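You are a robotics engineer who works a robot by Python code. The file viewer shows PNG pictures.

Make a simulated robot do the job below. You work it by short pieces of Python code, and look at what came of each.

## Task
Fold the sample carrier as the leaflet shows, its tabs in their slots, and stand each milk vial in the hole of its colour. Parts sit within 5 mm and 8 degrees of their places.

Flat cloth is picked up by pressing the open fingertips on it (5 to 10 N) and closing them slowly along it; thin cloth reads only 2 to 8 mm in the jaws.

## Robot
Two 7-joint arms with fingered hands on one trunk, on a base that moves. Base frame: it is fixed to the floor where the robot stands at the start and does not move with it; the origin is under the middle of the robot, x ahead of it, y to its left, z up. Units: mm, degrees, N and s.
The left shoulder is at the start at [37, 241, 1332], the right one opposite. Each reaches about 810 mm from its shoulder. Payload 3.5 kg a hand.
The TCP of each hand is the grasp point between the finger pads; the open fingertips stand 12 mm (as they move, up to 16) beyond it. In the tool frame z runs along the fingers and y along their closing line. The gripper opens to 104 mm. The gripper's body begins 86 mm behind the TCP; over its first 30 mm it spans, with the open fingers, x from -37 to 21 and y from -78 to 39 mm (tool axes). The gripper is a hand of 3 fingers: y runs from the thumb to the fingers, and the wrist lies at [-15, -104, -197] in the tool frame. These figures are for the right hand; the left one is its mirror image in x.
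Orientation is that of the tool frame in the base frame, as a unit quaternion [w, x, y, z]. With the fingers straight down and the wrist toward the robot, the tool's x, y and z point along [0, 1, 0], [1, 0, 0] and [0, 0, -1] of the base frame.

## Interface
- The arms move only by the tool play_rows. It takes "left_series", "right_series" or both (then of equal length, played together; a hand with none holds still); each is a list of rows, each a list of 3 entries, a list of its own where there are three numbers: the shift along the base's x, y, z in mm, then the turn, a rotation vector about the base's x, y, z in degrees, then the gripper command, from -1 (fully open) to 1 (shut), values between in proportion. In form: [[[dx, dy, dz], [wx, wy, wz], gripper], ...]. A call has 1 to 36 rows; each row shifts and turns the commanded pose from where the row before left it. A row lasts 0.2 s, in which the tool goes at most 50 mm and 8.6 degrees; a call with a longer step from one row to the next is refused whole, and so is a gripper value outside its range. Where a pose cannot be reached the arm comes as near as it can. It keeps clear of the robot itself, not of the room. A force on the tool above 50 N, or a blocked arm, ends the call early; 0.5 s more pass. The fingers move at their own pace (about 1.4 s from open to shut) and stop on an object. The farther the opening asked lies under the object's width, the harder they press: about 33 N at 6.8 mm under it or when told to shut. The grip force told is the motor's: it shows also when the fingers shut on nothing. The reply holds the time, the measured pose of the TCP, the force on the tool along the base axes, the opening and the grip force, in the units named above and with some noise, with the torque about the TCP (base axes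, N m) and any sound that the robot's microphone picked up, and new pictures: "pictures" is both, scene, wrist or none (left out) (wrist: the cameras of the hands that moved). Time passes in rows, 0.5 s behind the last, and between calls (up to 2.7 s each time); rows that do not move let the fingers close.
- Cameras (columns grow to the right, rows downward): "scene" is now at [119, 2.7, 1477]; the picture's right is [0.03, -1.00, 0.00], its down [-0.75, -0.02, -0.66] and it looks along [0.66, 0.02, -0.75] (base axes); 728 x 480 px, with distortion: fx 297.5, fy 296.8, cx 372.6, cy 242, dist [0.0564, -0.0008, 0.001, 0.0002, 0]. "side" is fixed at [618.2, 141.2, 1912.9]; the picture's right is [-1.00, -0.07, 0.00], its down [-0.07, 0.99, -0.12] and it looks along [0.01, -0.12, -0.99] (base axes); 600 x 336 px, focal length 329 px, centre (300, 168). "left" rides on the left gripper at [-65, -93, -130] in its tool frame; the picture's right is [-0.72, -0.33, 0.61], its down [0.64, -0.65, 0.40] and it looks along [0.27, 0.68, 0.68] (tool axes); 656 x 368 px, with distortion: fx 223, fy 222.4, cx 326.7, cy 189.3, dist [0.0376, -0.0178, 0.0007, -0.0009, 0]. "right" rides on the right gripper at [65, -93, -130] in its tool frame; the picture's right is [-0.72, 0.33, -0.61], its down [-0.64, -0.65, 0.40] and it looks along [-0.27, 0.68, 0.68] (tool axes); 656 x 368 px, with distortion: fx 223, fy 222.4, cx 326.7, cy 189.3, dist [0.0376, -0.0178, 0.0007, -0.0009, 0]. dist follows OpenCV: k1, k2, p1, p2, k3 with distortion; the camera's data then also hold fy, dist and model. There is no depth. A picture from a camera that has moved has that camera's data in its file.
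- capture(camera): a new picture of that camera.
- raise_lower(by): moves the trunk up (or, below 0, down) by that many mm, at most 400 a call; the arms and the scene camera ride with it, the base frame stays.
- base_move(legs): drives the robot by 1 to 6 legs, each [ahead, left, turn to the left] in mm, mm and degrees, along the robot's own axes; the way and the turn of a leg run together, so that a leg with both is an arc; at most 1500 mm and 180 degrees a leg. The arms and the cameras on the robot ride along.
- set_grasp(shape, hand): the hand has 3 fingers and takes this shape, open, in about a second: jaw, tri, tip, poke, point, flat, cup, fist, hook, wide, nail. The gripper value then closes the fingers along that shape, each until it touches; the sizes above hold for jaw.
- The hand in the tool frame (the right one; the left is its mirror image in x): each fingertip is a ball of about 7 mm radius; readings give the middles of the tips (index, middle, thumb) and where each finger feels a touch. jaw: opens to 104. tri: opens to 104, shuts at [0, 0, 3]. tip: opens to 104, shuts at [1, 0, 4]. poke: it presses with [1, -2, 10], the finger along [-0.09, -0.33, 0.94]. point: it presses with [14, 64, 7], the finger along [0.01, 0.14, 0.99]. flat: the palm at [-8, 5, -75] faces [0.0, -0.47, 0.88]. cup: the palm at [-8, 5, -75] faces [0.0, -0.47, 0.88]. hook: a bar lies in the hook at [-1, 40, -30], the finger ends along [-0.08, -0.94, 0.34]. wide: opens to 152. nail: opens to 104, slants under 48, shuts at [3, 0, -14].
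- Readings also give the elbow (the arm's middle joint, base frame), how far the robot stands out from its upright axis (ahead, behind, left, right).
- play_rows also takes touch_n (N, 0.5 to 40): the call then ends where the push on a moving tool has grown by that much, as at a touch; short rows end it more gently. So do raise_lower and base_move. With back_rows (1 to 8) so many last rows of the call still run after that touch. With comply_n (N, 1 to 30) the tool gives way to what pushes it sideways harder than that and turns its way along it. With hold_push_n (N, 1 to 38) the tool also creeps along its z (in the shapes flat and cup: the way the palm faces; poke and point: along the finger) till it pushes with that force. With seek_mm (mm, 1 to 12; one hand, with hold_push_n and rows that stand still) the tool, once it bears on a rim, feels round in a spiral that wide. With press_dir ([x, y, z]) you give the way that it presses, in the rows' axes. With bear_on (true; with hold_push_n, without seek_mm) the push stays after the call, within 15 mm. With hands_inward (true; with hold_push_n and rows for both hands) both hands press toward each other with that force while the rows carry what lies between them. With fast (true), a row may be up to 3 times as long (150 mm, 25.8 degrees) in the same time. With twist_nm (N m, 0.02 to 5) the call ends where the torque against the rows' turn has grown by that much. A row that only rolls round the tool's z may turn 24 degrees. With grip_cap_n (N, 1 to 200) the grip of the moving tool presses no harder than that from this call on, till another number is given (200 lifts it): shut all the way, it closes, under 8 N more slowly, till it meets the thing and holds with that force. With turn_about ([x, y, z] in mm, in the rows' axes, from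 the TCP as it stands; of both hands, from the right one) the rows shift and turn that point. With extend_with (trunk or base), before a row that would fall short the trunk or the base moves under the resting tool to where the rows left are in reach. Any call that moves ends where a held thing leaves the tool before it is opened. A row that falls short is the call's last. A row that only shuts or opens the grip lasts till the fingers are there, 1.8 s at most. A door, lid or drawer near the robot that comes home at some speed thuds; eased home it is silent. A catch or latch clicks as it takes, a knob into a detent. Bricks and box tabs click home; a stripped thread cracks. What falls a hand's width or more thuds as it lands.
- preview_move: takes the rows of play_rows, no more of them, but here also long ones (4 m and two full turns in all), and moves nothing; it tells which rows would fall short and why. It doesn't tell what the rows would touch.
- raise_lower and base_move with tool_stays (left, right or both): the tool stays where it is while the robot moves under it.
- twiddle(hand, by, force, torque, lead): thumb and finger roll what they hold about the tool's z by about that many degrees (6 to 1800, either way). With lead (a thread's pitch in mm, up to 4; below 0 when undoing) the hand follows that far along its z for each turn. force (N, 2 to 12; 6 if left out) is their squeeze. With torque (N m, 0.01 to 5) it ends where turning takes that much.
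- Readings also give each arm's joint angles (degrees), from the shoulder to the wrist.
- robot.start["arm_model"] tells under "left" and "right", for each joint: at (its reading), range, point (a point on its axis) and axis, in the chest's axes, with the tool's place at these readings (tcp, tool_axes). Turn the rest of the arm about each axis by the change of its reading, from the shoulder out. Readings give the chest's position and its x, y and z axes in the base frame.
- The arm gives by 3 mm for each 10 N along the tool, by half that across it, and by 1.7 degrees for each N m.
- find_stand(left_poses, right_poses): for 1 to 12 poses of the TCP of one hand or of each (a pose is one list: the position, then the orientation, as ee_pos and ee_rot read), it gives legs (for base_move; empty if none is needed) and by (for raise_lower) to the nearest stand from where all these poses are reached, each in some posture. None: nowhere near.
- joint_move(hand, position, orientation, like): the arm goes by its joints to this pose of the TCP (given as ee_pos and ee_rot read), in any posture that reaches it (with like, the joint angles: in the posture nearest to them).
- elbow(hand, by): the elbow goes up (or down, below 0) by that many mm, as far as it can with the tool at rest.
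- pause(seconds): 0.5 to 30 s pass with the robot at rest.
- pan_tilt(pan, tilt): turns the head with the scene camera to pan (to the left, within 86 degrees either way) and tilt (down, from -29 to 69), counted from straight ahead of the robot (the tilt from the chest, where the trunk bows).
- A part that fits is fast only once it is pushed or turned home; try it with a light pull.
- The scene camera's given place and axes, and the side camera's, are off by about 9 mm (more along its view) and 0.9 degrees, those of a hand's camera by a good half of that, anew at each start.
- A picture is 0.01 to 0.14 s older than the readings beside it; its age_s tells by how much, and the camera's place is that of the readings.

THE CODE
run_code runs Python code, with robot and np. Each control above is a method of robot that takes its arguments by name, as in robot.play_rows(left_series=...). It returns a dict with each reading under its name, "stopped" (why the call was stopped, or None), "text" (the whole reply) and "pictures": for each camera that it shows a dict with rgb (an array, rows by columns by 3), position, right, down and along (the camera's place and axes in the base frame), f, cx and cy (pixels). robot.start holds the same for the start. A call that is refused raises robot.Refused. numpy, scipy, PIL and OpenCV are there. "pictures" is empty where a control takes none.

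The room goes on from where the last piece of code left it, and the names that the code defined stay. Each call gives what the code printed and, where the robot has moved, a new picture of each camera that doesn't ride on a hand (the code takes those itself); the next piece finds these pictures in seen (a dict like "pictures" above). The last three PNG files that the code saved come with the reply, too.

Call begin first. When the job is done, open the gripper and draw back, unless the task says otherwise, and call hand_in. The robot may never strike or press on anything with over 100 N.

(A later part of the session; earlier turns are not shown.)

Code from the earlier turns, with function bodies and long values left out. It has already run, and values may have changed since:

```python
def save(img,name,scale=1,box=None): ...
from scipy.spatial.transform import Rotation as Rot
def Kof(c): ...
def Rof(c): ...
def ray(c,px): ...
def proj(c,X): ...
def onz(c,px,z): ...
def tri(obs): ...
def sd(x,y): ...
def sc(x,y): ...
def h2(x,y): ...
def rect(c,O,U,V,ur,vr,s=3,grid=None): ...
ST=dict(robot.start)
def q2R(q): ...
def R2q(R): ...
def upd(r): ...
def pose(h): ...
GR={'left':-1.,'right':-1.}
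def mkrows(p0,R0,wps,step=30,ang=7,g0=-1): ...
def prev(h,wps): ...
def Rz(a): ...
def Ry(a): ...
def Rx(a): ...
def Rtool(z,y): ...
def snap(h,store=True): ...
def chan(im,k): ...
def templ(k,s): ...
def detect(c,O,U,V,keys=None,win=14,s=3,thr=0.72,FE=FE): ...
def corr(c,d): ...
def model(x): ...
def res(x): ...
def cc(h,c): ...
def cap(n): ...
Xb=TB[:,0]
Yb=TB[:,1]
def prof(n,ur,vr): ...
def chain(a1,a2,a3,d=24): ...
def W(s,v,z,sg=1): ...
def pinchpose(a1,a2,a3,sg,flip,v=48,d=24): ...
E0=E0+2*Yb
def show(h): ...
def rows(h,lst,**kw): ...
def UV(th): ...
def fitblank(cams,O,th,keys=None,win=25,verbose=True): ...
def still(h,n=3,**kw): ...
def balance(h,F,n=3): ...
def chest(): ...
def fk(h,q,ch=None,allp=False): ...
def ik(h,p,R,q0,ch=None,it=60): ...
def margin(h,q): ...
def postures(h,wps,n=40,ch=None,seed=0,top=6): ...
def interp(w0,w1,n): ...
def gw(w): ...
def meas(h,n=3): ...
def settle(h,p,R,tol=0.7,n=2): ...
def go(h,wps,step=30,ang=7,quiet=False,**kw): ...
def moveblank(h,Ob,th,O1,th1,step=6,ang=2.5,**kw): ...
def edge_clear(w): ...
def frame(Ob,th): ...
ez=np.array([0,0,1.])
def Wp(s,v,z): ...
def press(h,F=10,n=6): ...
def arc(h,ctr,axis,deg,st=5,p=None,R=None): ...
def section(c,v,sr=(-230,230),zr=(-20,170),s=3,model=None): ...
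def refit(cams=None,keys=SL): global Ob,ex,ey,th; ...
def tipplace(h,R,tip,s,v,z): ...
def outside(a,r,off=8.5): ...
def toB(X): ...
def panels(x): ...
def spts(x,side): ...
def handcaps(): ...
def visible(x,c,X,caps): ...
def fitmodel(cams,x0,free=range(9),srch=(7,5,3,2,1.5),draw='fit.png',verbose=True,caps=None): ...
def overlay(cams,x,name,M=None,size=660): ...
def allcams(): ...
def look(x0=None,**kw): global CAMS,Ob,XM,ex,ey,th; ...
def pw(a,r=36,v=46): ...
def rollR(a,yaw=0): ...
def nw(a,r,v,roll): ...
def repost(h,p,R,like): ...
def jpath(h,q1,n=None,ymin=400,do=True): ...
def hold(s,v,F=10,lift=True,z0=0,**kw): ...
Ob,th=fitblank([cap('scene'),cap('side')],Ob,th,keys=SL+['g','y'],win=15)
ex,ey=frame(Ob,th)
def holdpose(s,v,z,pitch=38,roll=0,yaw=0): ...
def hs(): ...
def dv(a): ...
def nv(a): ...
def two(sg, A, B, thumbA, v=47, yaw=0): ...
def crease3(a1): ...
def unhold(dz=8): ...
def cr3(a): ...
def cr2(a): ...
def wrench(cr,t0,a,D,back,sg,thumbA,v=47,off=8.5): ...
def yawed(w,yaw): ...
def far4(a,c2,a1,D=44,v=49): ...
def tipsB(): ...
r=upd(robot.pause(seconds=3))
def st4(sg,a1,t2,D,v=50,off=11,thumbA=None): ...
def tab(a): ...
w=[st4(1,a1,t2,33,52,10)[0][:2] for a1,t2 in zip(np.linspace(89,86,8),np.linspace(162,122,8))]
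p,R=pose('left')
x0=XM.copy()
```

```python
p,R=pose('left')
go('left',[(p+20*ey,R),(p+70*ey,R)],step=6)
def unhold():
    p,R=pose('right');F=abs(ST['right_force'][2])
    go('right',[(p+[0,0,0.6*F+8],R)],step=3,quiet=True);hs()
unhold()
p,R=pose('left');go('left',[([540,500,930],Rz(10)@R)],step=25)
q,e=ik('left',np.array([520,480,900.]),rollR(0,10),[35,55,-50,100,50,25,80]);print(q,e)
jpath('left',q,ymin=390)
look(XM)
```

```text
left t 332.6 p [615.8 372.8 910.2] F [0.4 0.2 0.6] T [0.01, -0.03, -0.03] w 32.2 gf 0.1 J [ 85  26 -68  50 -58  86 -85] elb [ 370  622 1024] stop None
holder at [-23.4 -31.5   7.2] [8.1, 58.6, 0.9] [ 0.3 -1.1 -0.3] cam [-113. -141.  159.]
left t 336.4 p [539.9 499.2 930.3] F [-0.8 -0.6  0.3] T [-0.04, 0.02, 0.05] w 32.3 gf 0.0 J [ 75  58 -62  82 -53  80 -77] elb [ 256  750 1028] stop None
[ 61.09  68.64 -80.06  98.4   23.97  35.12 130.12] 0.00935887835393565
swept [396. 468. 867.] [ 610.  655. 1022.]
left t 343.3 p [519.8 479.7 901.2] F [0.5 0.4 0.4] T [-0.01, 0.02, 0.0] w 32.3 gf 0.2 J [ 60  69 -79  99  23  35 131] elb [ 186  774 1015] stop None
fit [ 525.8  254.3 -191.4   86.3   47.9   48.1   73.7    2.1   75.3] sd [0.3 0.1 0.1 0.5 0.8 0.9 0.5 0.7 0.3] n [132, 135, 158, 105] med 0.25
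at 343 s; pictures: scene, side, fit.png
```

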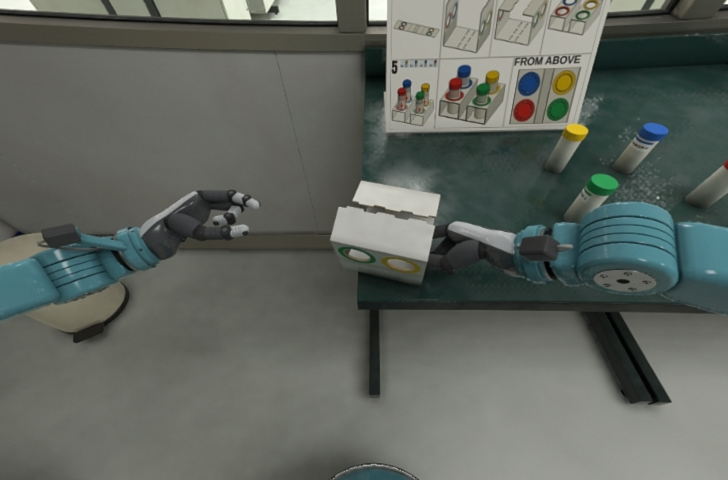

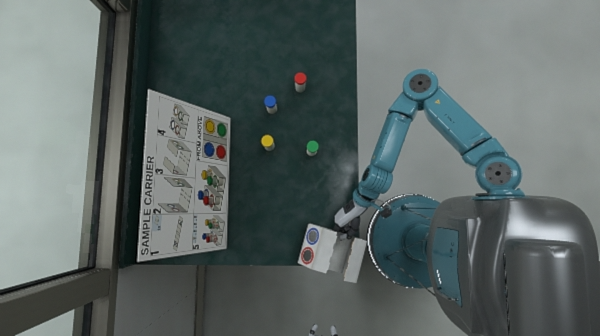

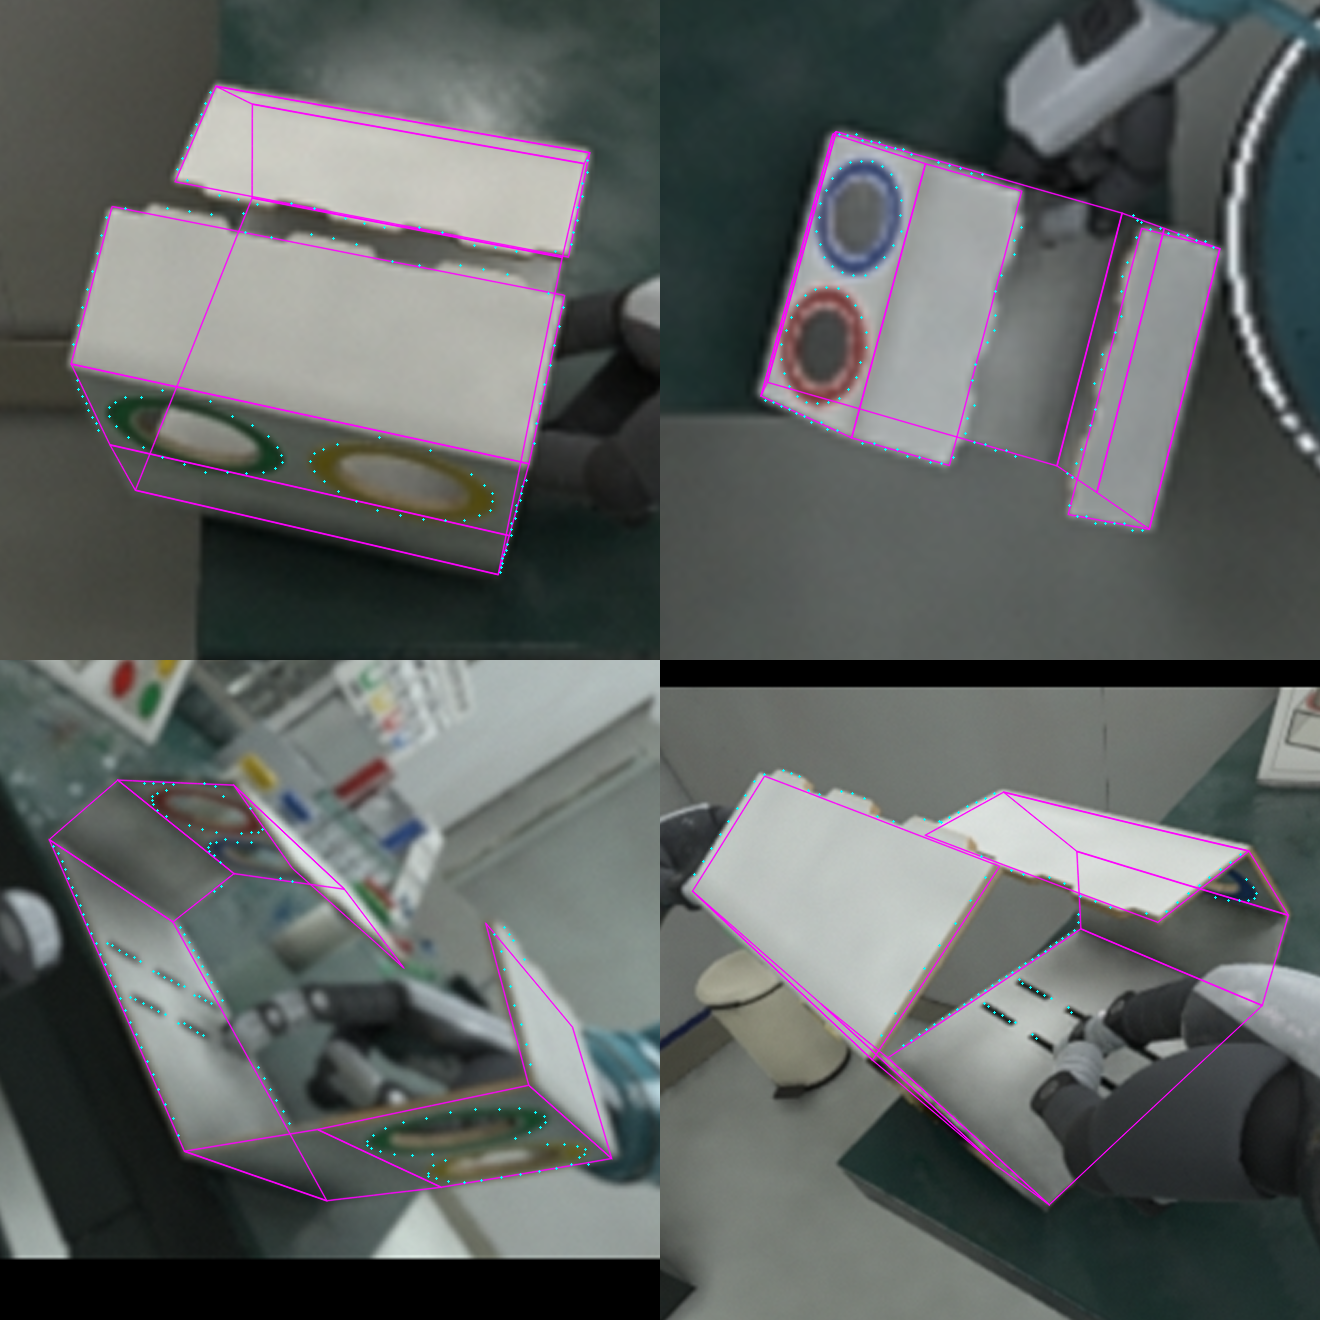

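```python
p,R=pose('right');go('right',[(p+[0,0,6],R)],step=3,quiet=True);upd(robot.pause(seconds=2));hs()
HK=dict(pitch=43,roll=-12,yaw=30)
hold(0,-30,F=5,lift=False,**HK)
rows('right',[[[1.5,2.2,0],[0,0,0],-1]]*10,hold_push_n=5,press_dir=[0,0,-1],bear_on=True)
x0=XM.copy();x0[:2]+=[14,21];look(x0,srch=(10,7,5,3,2,1.5));hs()
print('edges',(Ob-E0)@Xb,(Ob-E0)@Yb)
```

```text
holder at [-15.  -18.5  15.9] [13.0, 63.2, -0.5] [ 0.2 -0.4  0.8] cam [-107. -134.  165.]
right t 349.7 p [457.8 203.4 856.9] F [-0.4  0.   5.7] T [0.16, -0.41, -0.07] w 0.0 gf 0.1 J [ 68  61 -75 132  49 -40  91] elb [ 295 -220 1010] stop None
holder at [ -1.9 -29.8   5.6] [15.3, 62.4, 0.4] [-0.4  0.   5.7] cam [-106. -137.  152.]
right t 352.1 p [473.1 223.5 858.3] F [-0.3 -1.   4.1] T [0.04, -0.2, -0.05] w 0.0 gf 0.0 J [ 69  55 -74 129  49 -43  91] elb [ 315 -200  999] stop None
fit [ 537.8  273.9 -191.7   84.9   48.    49.5   75.     1.    75.5] sd [0.2 0.1 0.1 0.4 0.7 0.8 0.4 0.6 0.3] n [132, 158, 157, 113] med 0.25
holder at [  1.5 -29.9   4.2] [12.9, 62.3, 1.4] [-0.3 -1.   4.1] cam [-102. -136.  153.]
edges 120.30152024714717 -35.05844995417559
at 352 s; pictures: scene, side, fit.png
```

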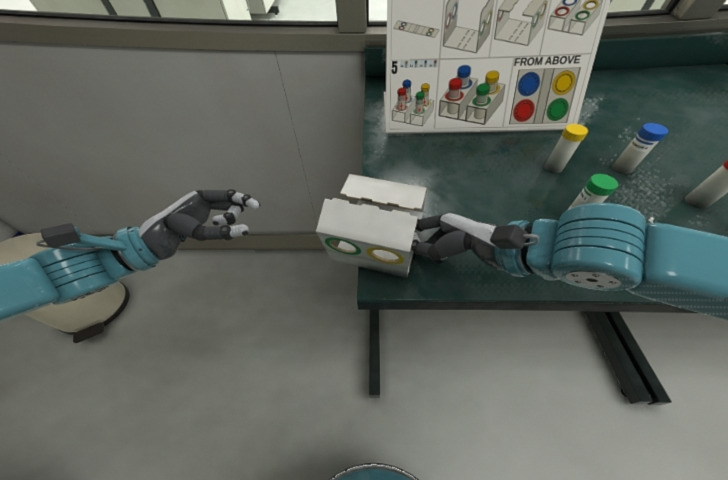

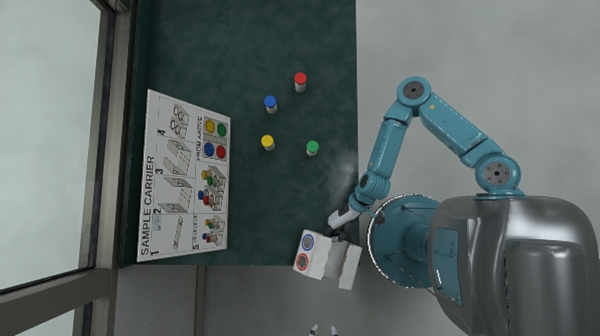

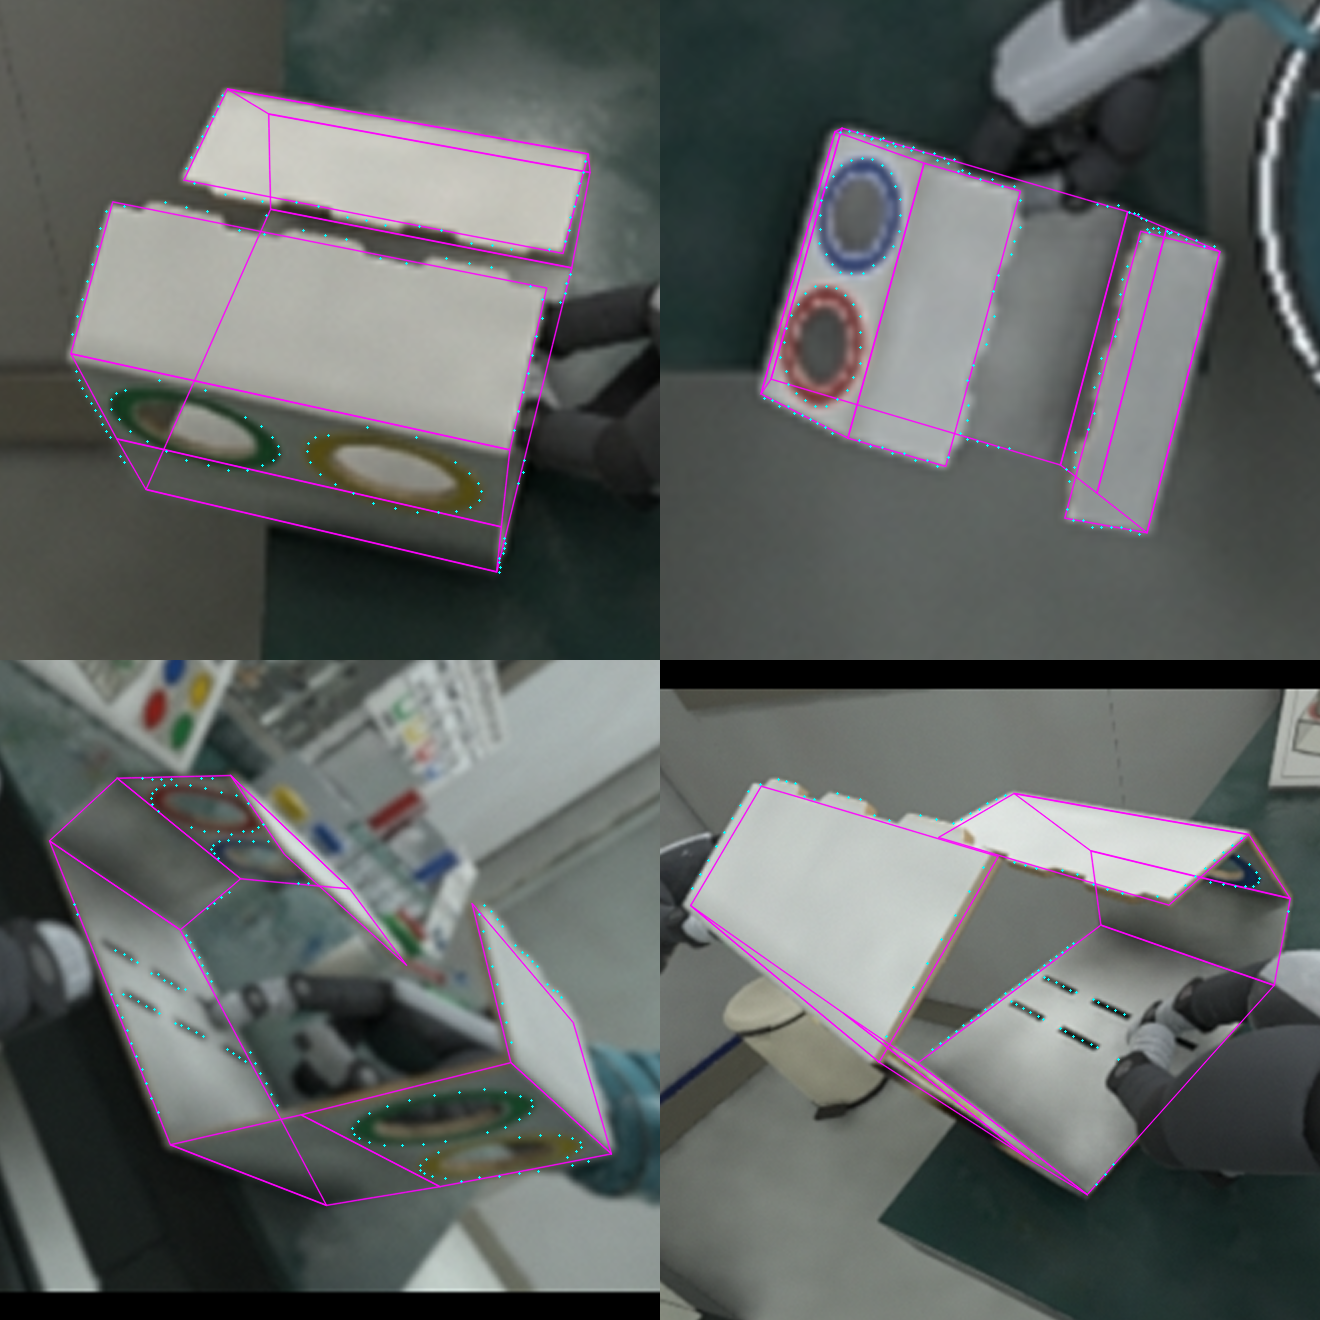

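```python
thumb=np.array(ST['left_fingertips'][2]);R=rollR(8,5)
a_=tipplace('left',R,thumb,-50,50,13);b_=tipplace('left',R,thumb,-62,50,13)
piv=Wp(1.5,-30,0)
w=arc('left',piv,ez,18,2,b_,R)
print(prev('left',[(a_+60*ey,R),(a_,R),w[-1]]))
go('left',[(a_+60*ey,R)],step=10,ang=4,quiet=True)
go('left',[(a_+25*ey,R)],step=10,quiet=True)
go('left',[(a_,R)],step=5,touch_n=3)
go('left',[(b_,R)]+w,step=4,ang=3)
Q=Rz(16);x0=XM.copy();x0[:2]=(piv+Q@(Ob-piv))[:2];x0[2]+=16;look(x0,srch=(10,7,5,3,2,1.5));hs();tipsB()
print('edges',(Ob-E0)@Xb,(Ob-E0)@Yb)
```

```text
every row is in reach
left fingertips at the last pose, as now bent (base frame): [[512.0, 327.0, 873.0], [475.0, 372.0, 861.0], [462.0, 317.0, 866.0]]
left t 357.2 p [525.5 333.5 871. ] F [ 0.3 -0.1  0.3] T [-0.03, 0.0, 0.0] w 32.3 gf 0.1 J [ 55  47 -75  95  21  27 117] elb [248 711 939] stop None
left t 360.3 p [485.  326.1 870.9] F [ 0.5 -0.5  0.5] T [-0.01, 0.01, -0.01] w 37.2 gf 0.1 J [ 16  38 -38 116  27   3  88] elb [128 672 854] stop None
fit [ 529.4  274.  -171.5   86.3   46.4   51.    69.9    3.3   70.9] sd [0.4 0.1 0.1 0.6 0.7 0.8 0.5 0.7 0.4] n [115, 136, 132, 29] med 0.27
holder at [  0.7 -26.9   3.9] [12.5, 63.0, 0.2] [-1.2 -0.5  4.3] cam [-134.  -90.  152.]
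tips [array([-11.8,  55.8,  21.3]), array([-61.8,  54.9,  14.4])]
edges 111.95197915747957 -34.40078591299182
at 360 s; pictures: scene, side, fit.png
```

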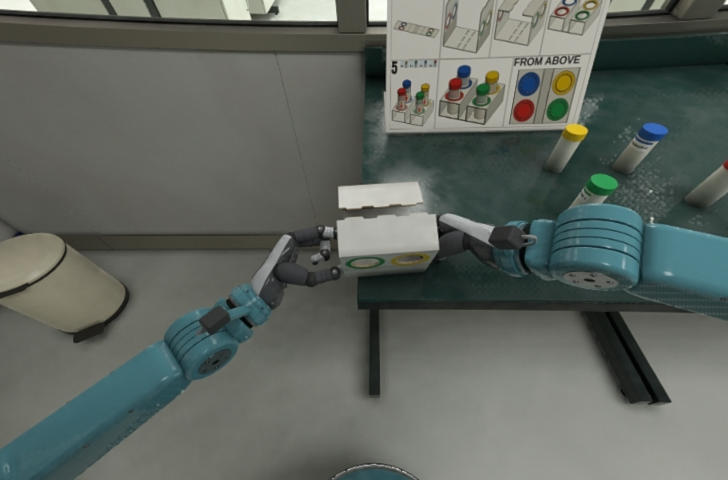

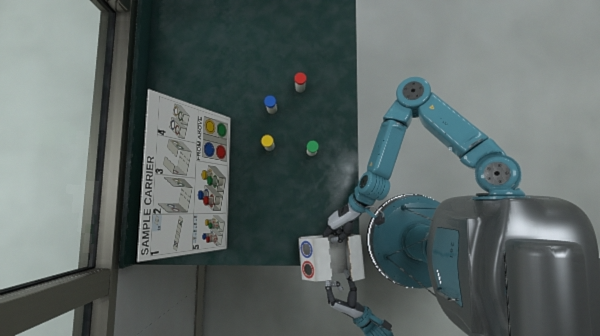

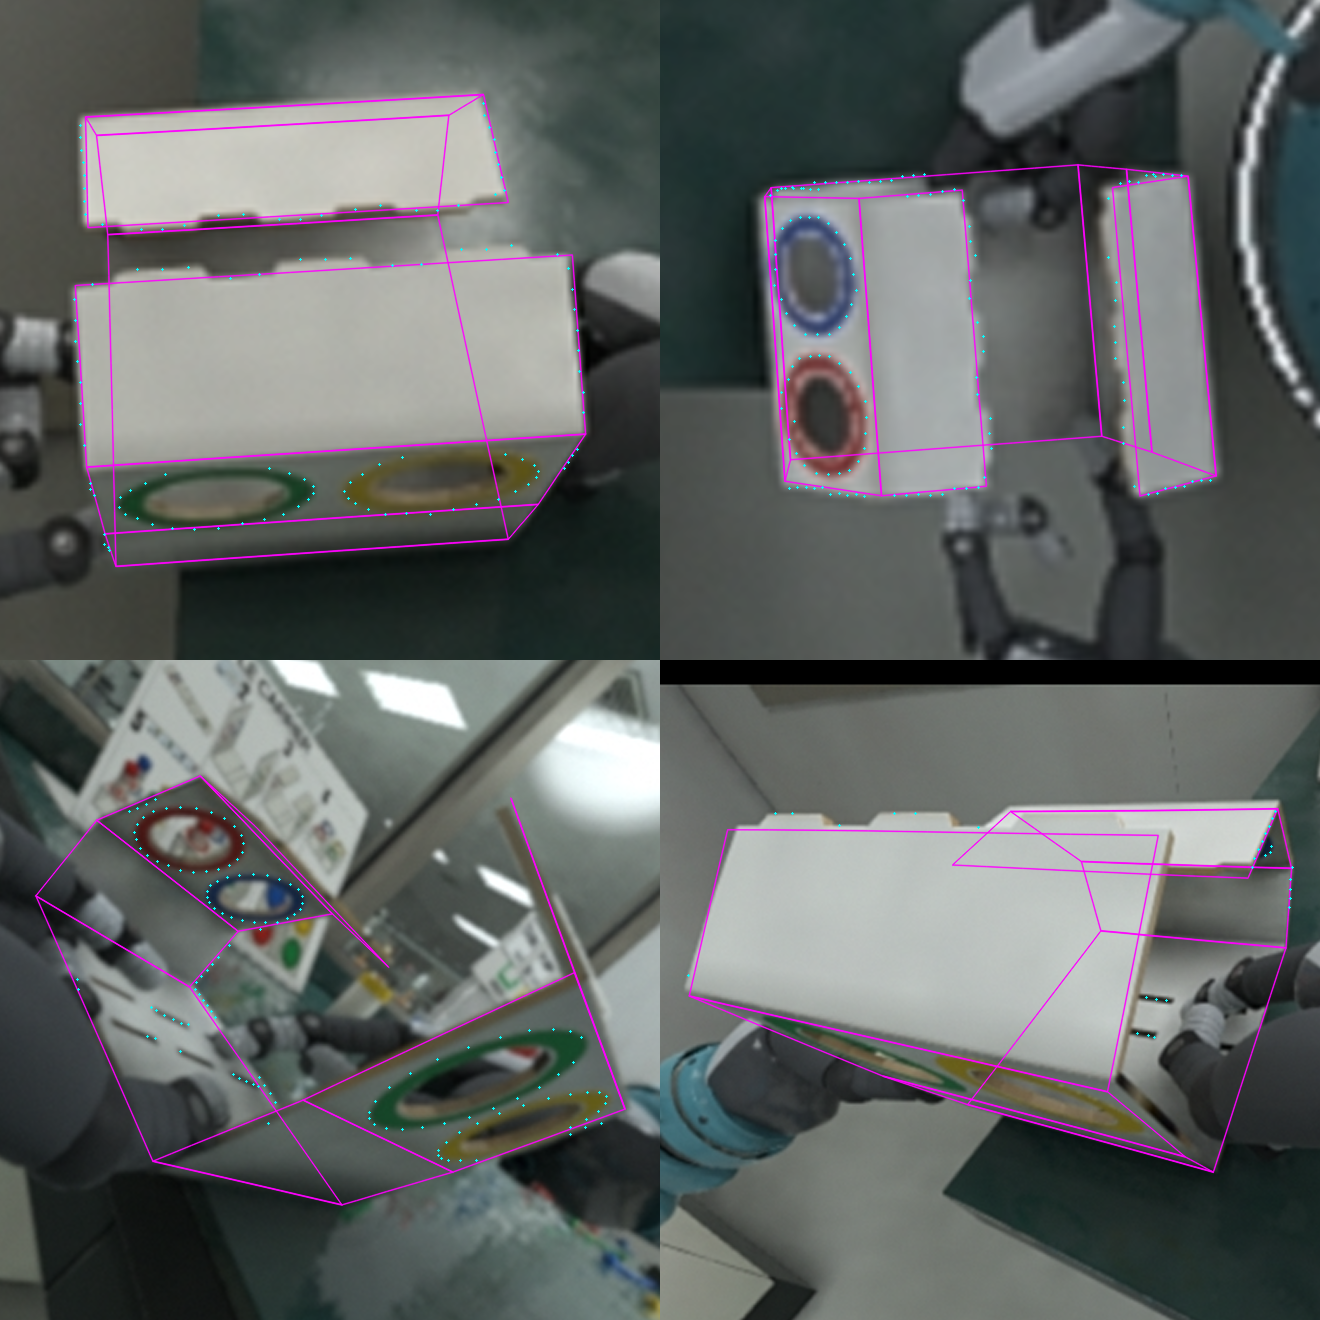

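```python
p,R=pose('left');go('left',[(p+8*ex,R),(p+8*ex+25*ey,R),(p+70*ey+8*ex,R,gw(34))],step=6)
def unhold(extra=12):
    p,R=pose('right');F=abs(ST['right_force'][2])
    go('right',[(p+[0,0,0.6*F+extra],R)],step=10,quiet=True);upd(robot.pause(seconds=1.5));hs()
unhold()
HK=dict(pitch=43,roll=-12,yaw=24)
p,R=pose('right');go('right',[(p-16*ey,R)],step=8,quiet=True)
look(XM,draw=None)
hold(-26,-44,F=10,lift=False,**HK)
look(XM);hs()
c3=cr3(XM[3:6]);t0=XM[3]+XM[4]
w=[wrench(c3,t0,a,D,3,1,False,v=49,off=10) for a,D in((50,30),(75,30),(100,28),(120,26),(135,25))];print([round(r) for _,r in w])
print(prev('left',[(w[0][0][0]+60*ey,w[0][0][1])]+[a[:2] for a,_ in w]))
```

```text
left t 363.7 p [482.1 395.9 872.5] F [-0.1 -0.3  0.6] T [0.01, 0.0, -0.02] w 33.3 gf 0.1 J [ 16  52 -38 115  31  14  94] elb [125 729 908] stop None
holder at [  2.  -27.7  17. ] [14.0, 63.2, -0.2] [-0.3 -0.2 -0.9] cam [-131.  -91.  166.]
fit [ 528.7  273.9 -171.4   84.6   48.3   49.9   71.3    2.2   76. ] sd [0.3 0.1 0.1 0.4 0.6 0.8 0.4 0.5 0.3] n [133, 153, 153, 54] med 0.23
right t 370.2 p [456.9 191.9 855.6] F [-1.6 -1.5 10. ] T [0.36, -0.58, -0.03] w 0.0 gf 0.1 J [ 72  62 -77 124  80 -34  54] elb [ 298 -224 1022] stop None
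holder at [-24.7 -43.2   5.1] [14.8, 62.9, -0.1] [-1.6 -1.5 10. ] cam [-142. -140.  149.]
fit [ 530.   276.2 -170.6   85.5   47.5   48.3   71.7    2.4   74.1] sd [0.2 0.1 0.1 0.4 0.6 0.8 0.3 0.4 0.2] n [143, 152, 145, 162] med 0.25
holder at [-26.9 -44.9   5.1] [14.8, 62.9, -0.1] [-1.6 -1.5 10. ] cam [-145. -140.  149.]
[30, 33, 34, 36, 41]
every row is in reach
left fingertips at the last pose, as now bent (base frame): [[572.0, 333.0, 923.0], [550.0, 381.0, 897.0], [538.0, 328.0, 888.0]]
at 370 s; pictures: scene, side, fit.png
```

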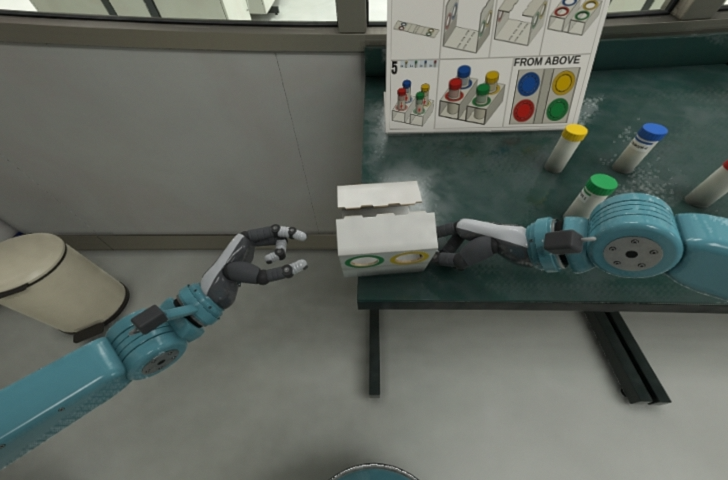

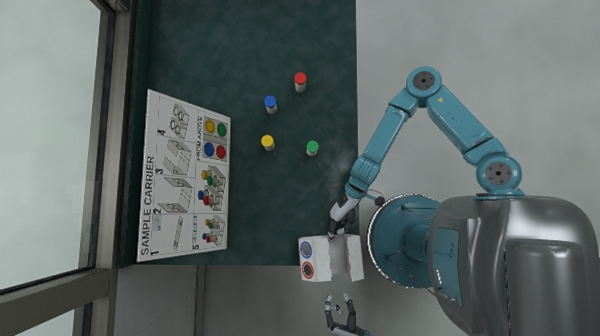

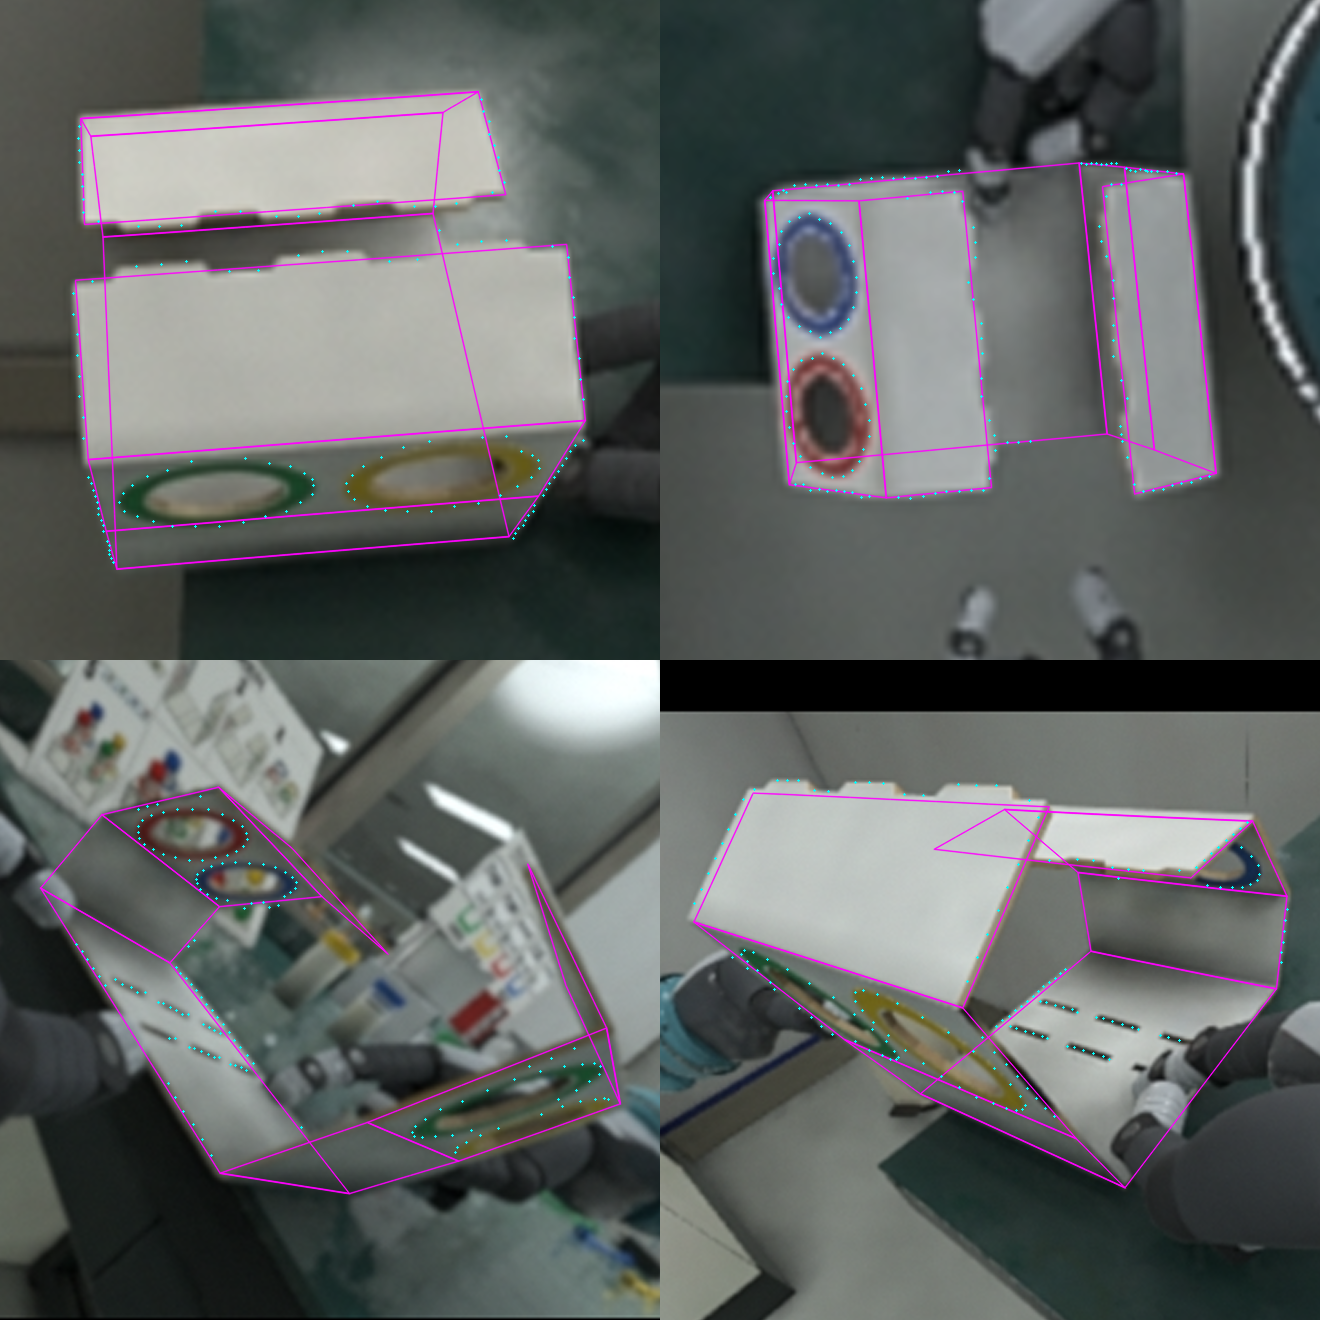

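```python
press('right',14,5)
look(XM,draw=None)
c3=cr3(XM[3:6]);t0=XM[3]+XM[4];t3=t0+XM[5]
m=c3+17*dv(t3);ent,_=two(1,m+13*nv(t3+15),m-13*nv(t3+15),False,v=49)
print(prev('left',[(ent[0]+50*ey,ent[1]),ent[:2]]))
go('left',[(ent[0]+50*ey,ent[1],gw(11))],step=10,ang=4);still('left',3);print(ST['left_fingertips'])
look(XM,draw=None)
c3=cr3(XM[3:6]);t0=XM[3]+XM[4];t3=t0+XM[5]
m=c3+17*dv(t3);ent,_=two(1,m+13*nv(t3+15),m-13*nv(t3+15),False,v=49)
go('left',[(ent[0]+25*ey,ent[1])],step=6,quiet=True)
go('left',[ent[:2]],step=4,touch_n=3)
a1,a2=XM[3:5]
def fl(a,sag,D=26):
    return wrench(cr3((a1,a2+sag,0)),a1+a2+sag,a,D,3,1,False,v=49,off=10)[0][:2]
w=[fl(a,(a-50)/6) for a in range(50,111,4)]
go('left',w,step=3,ang=3.5);hs();print(ST['left_fingertips'],ST.get('left_touch'))
x0=XM.copy();x0[3:6]=[a1,a2+12,100];look(x0,srch=(10,7,5,3,2,1.5));tipsB()
```

```text
right t 371.7 p [457.1 192.6 855.9] F [-1.3 -1.9 15. ] T [0.56, -0.84, -0.02] w 0.0 gf 0.1 J [ 71  62 -77 124  80 -33  53] elb [ 298 -224 1020] stop None
fit [ 528.8  276.1 -170.7   84.9   47.7   48.6   71.9    2.1   74.6] sd [0.2 0.1 0.  0.4 0.6 0.7 0.3 0.4 0.2] n [142, 154, 147, 166] med 0.24
every row is in reach
left fingertips at the last pose, as now bent (base frame): [[546.0, 329.0, 914.0], [523.0, 376.0, 938.0], [533.0, 327.0, 961.0]]
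left t 377.1 p [530.9 382.1 936.4] F [-0.3  0.3  0.5] T [0.0, -0.01, 0.0] w 11.1 gf 0.0 J [ 54  52 -42 114  92 -58 130] elb [238 729 964] stop None
left t 377.8 p [531.  382.2 936.7] F [-0.4 -0.6 -0.3] T [0.01, 0.02, -0.01] w 11.1 gf 0.0 J [ 54  52 -42 114  92 -58 130] elb [238 729 964] stop None
[[-0.6, 11.9, 3.6], [8.7, -3.8, -47.3], [-0.2, -14.0, 2.8]]
fit [ 529.8  275.5 -170.8   84.3   47.9   50.7   71.     3.3   75.4] sd [0.3 0.1 0.1 0.4 0.6 0.7 0.3 0.5 0.2] n [143, 152, 135, 154] med 0.27
left t 381.0 p [540.4 331.3 938.2] F [-0.1  0.2 -0.3] T [-0.01, -0.03, 0.01] w 11.1 gf 0.0 J [ 58  44 -46 114  82 -58 137] elb [272 703 953] stop None
left t 390.0 p [542.1 330.2 909.6] F [-0.1 -0.5  0.6] T [-0.1, 0.08, 0.09] w 10.7 gf 1.5 J [ 33  36 -45 100  11  22  95] elb [199 667 871] stop None
holder at [-25.1 -44.2   6.1] [14.0, 62.7, -0.5] [ 0.7  0.5 13.3] cam [-145. -140.  148.]
[[-1.6, 10.5, 4.8], [7.3, -3.8, -52.9], [-1.6, -12.6, 2.1]] [[-5.3, 7.8, 3.3], None, [3.0, -9.1, 3.5]]
fit [ 532.5  275.  -172.    87.6   51.4  102.2   70.1    4.1   75.5] sd [0.2 0.1 0.1 0.5 0.8 1.2 0.3 0.4 0.2] n [110, 147, 56, 150] med 0.29
tips [array([25.4, 48.7, 63. ]), array([ 5.6, 51. , 51.1])]
at 390 s; pictures: scene, side, fit.png
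```

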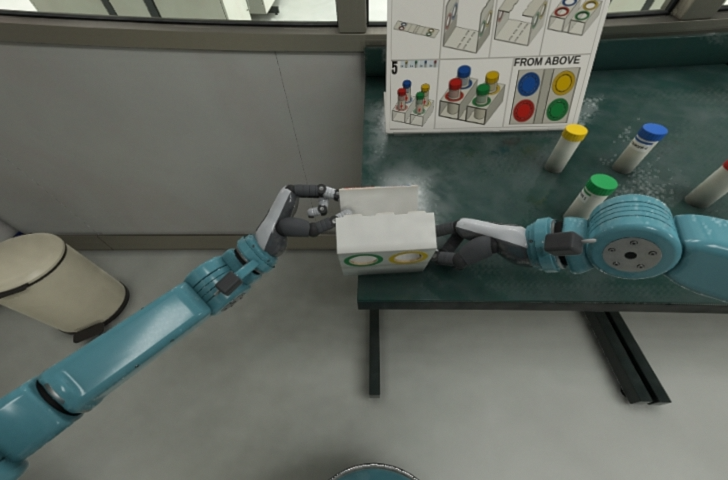

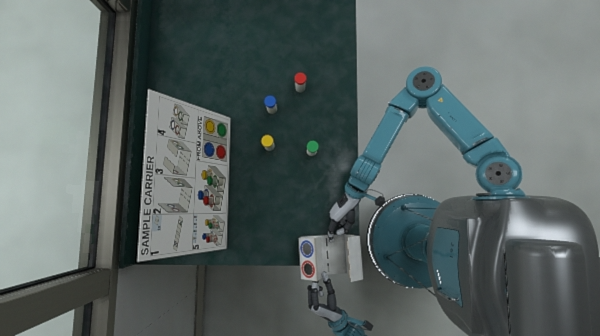

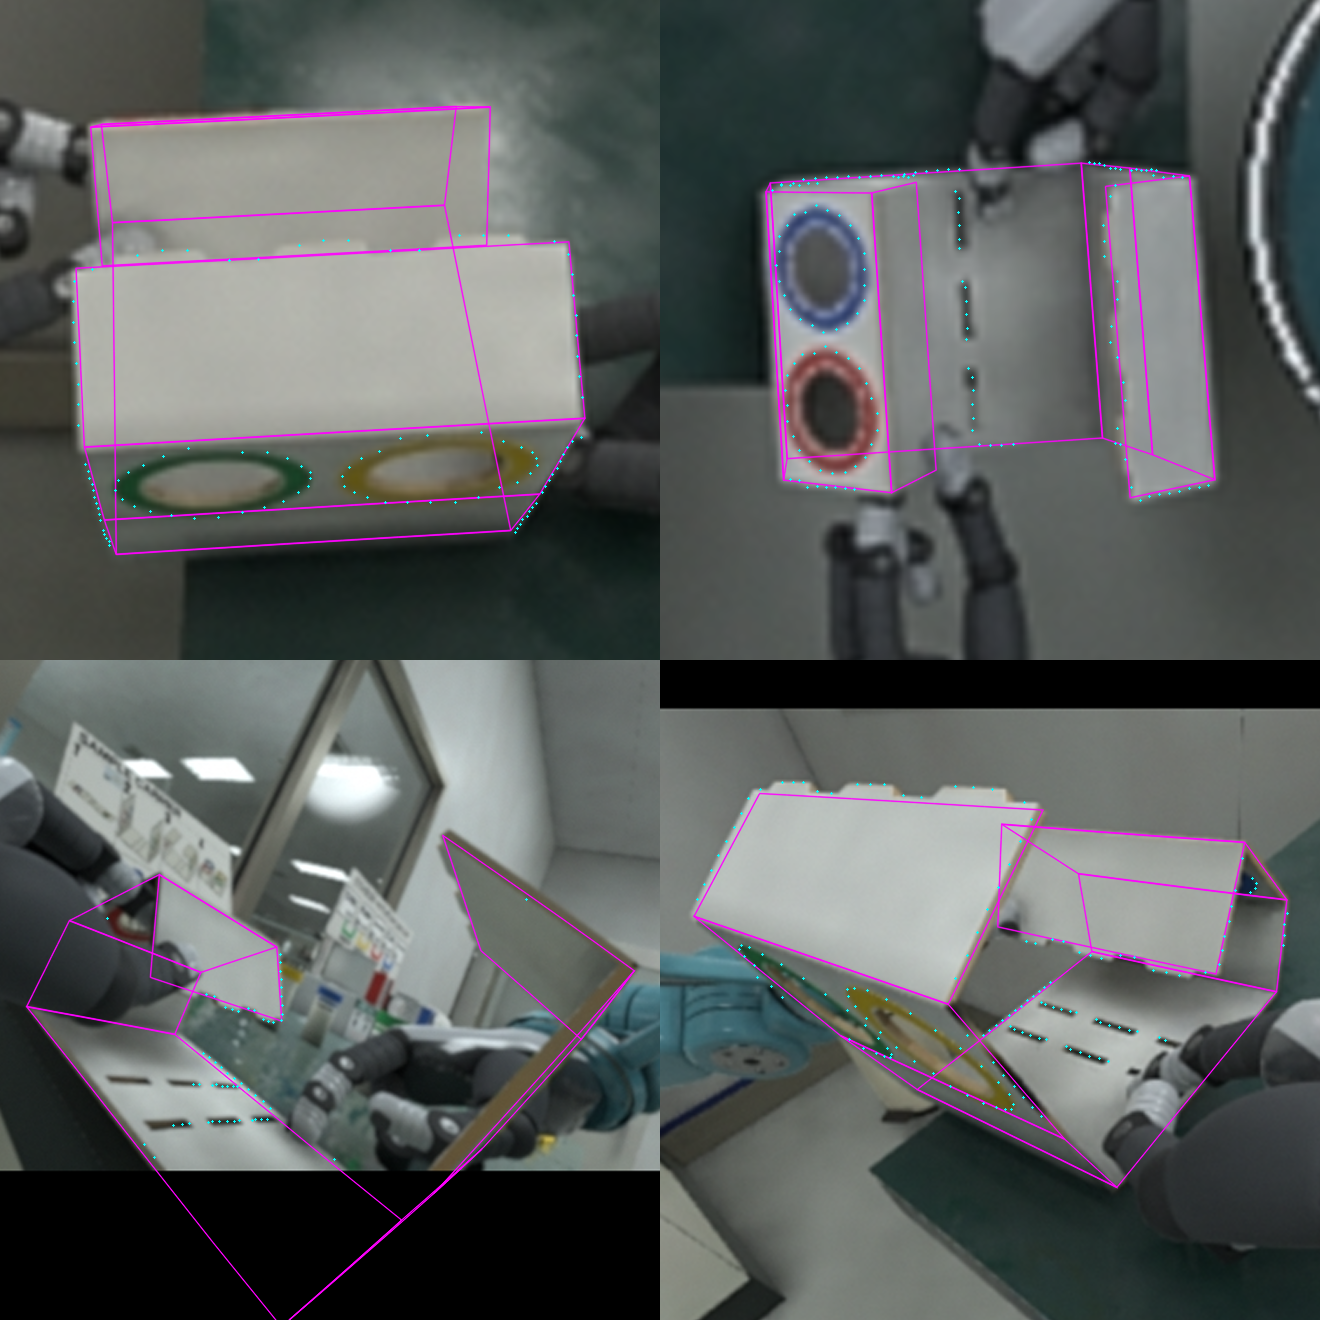

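```python
c3=cr3(XM[3:6]);t3=XM[3:6].sum()
w=arc('left',Wp(c3[0],0,c3[1]),-ey,36,3)
w=[(p+(i+1)/len(w)*1.5*np.array([0,0,-1.]),R) for i,(p,R) in enumerate(w)]
print(prev('left',w[::4]+w[-1:]))
go('left',w,step=3,ang=3.5);hs();print(ST['left_fingertips'],ST.get('left_touch'))
x0=XM.copy();x0[3:6]+=[0,3,28];look(x0,srch=(10,7,5,3,2,1.5));tipsB()
```

```text
every row is in reach
left fingertips at the last pose, as now bent (base frame): [[563.0, 329.0, 917.0], [557.0, 386.0, 899.0], [553.0, 329.0, 895.0]]
left t 392.9 p [559.6 332.9 904.2] F [-1.1 -1.3 -0.6] T [-0.06, 0.11, 0.0] w 10.7 gf 1.4 J [ 42  26 -44  73  -2  57  77] elb [248 620 868] stop None
holder at [-26.7 -44.2   6.5] [14.0, 62.7, -0.5] [ 0.1  0.1 14.6] cam [-145. -143.  148.]
[[-1.4, 11.3, 2.5], [7.9, -3.7, -53.6], [-5.4, -11.8, 3.3]] [[-3.3, 13.2, 1.3], None, [-0.1, -11.2, 3.4]]
fit [ 533.1  274.4 -173.6   84.5   54.9  128.8   72.1    1.9   74.8] sd [0.2 0.1 0.1 0.5 0.5 0.5 0.3 0.5 0.3] n [118, 160, 20, 131] med 0.24
tips [array([36.1, 52.9, 61.8]), array([23.5, 51.4, 42. ])]
at 393 s; pictures: scene, side, fit.png
```

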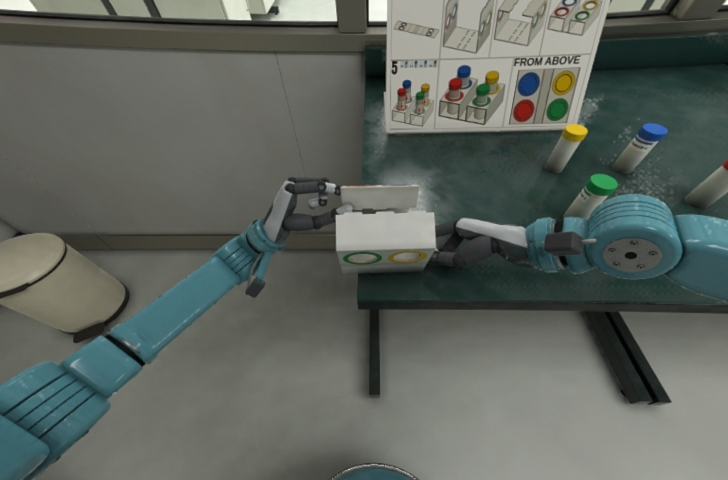

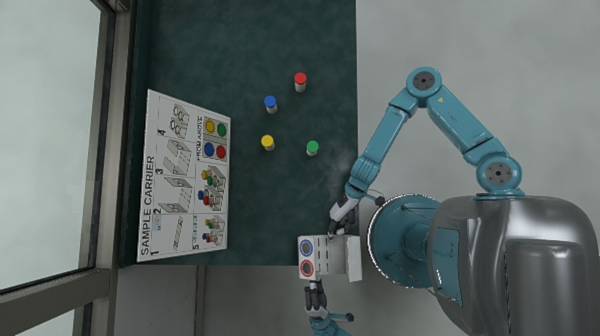

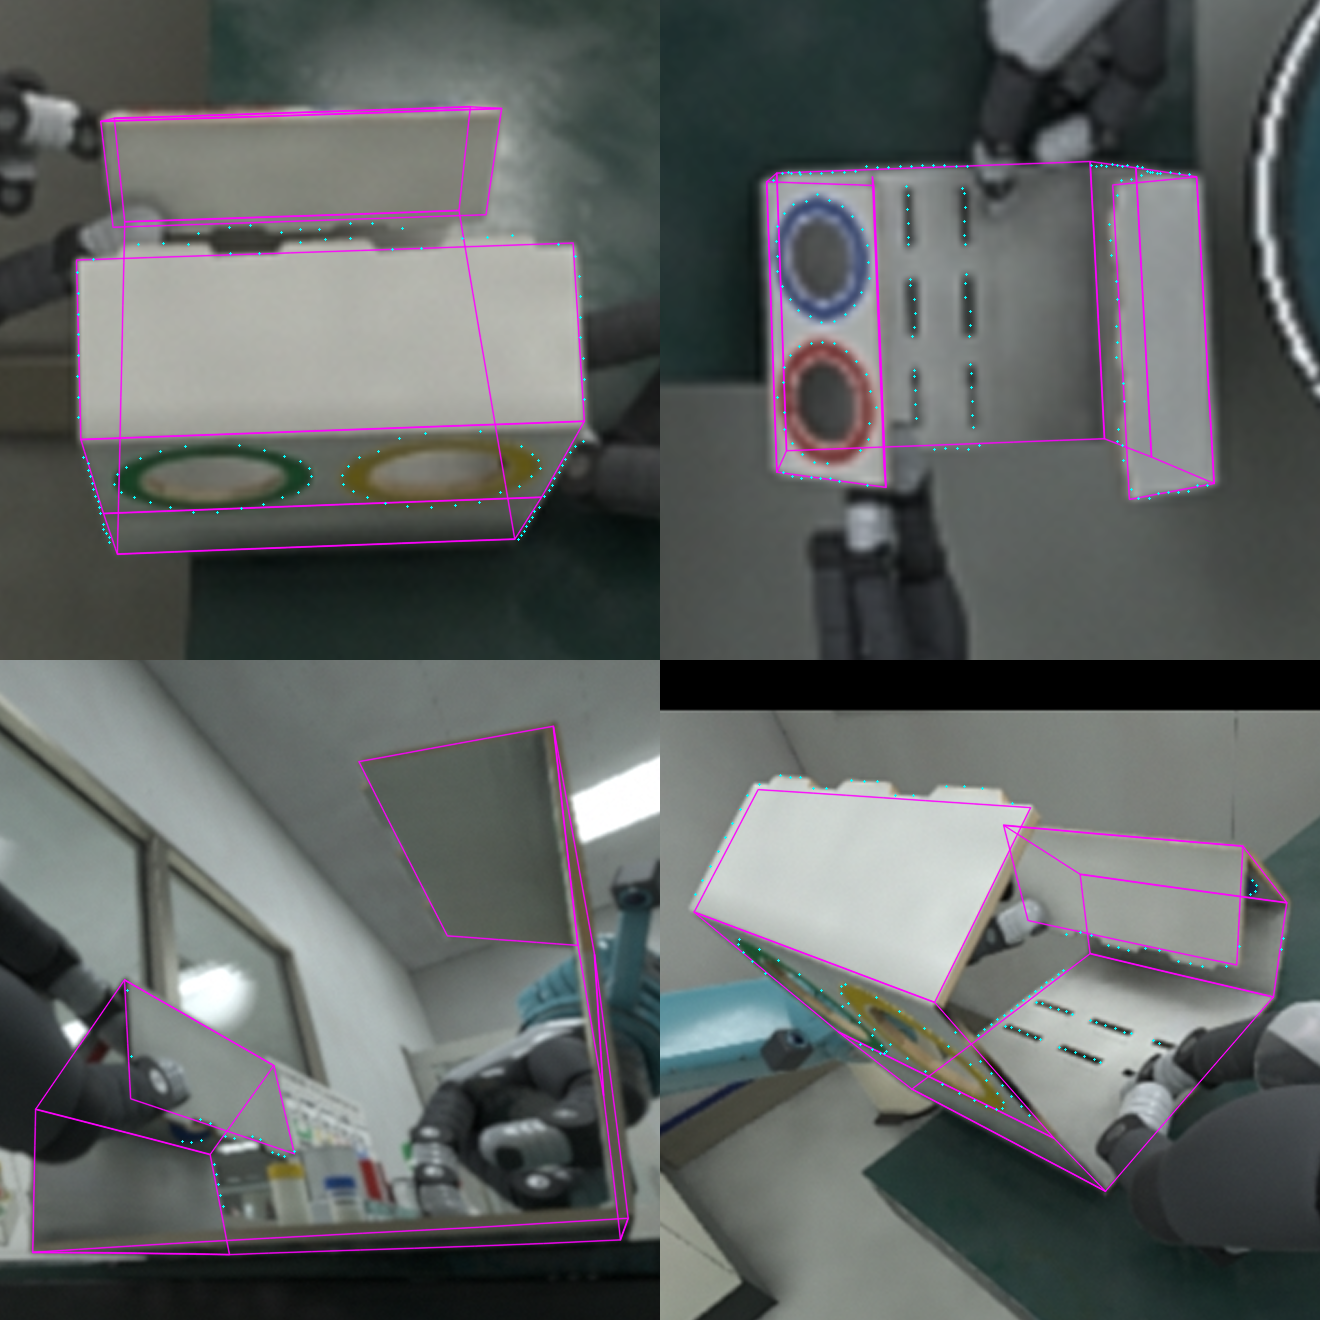

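```python
c3=cr3(XM[3:6])
go('left',arc('left',Wp(c3[0],0,c3[1]),-ey,5,2.5),step=3,ang=3.5)
upd(robot.pause(seconds=1))
w=arc('left',Wp(c3[0],0,c3[1]),-ey,-42,4)
go('left',w,step=4,ang=4.5)
if ST['stopped']: go('left',w[-1:],step=4,ang=4.5)
c3=cr3((84.5,48.5,0));t3=84.5+48.5+89
m=c3+29*dv(t3);ent,_=two(1,m+13*nv(t3),m-13*nv(t3),False,v=50)
go('left',[ent[:2]],step=3,ang=4)
x0=XM.copy();x0[3:6]=[84.5,49,89];look(x0,srch=(10,7,5,3,2,1.5));tipsB();hs()
```

```text
left t 393.8 p [562.1 331.6 906.3] F [-0.8 -1.4 -0.3] T [-0.01, 0.16, 0.07] w 10.9 gf 0.4 J [ 43  24 -44  68  -3  62  74] elb [262 610 868] stop None
left t 397.5 p [541.  330.8 911.2] F [ 1.   1.  -0.2] T [-0.03, 0.07, 0.01] w 6.7 gf 0.8 J [ 33  37 -45 101  12  20  95] elb [202 671 871] stop None
left t 402.0 p [541.7 328.7 918.6] F [-0.6  0.3 -0.2] T [0.02, -0.01, 0.0] w 3.3 gf 0.0 J [ 60  50 -61 116  70 -32 126] elb [254 723 970] stop None
fit [ 533.3  274.1 -174.1   85.2   46.1   93.    71.9    2.1   76.1] sd [0.3 0.1 0.1 0.4 0.6 0.5 0.4 0.6 0.3] n [121, 156, 75, 145] med 0.26
tips [array([20.3, 49.3, 59.9]), array([ 6.2, 49.4, 72.9])]
holder at [-25.9 -44.2   6.3] [14.0, 62.7, -0.5] [ 1.1 -0.6 14.5] cam [-140. -147.  148.]
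at 402 s; pictures: scene, side, fit.png
```

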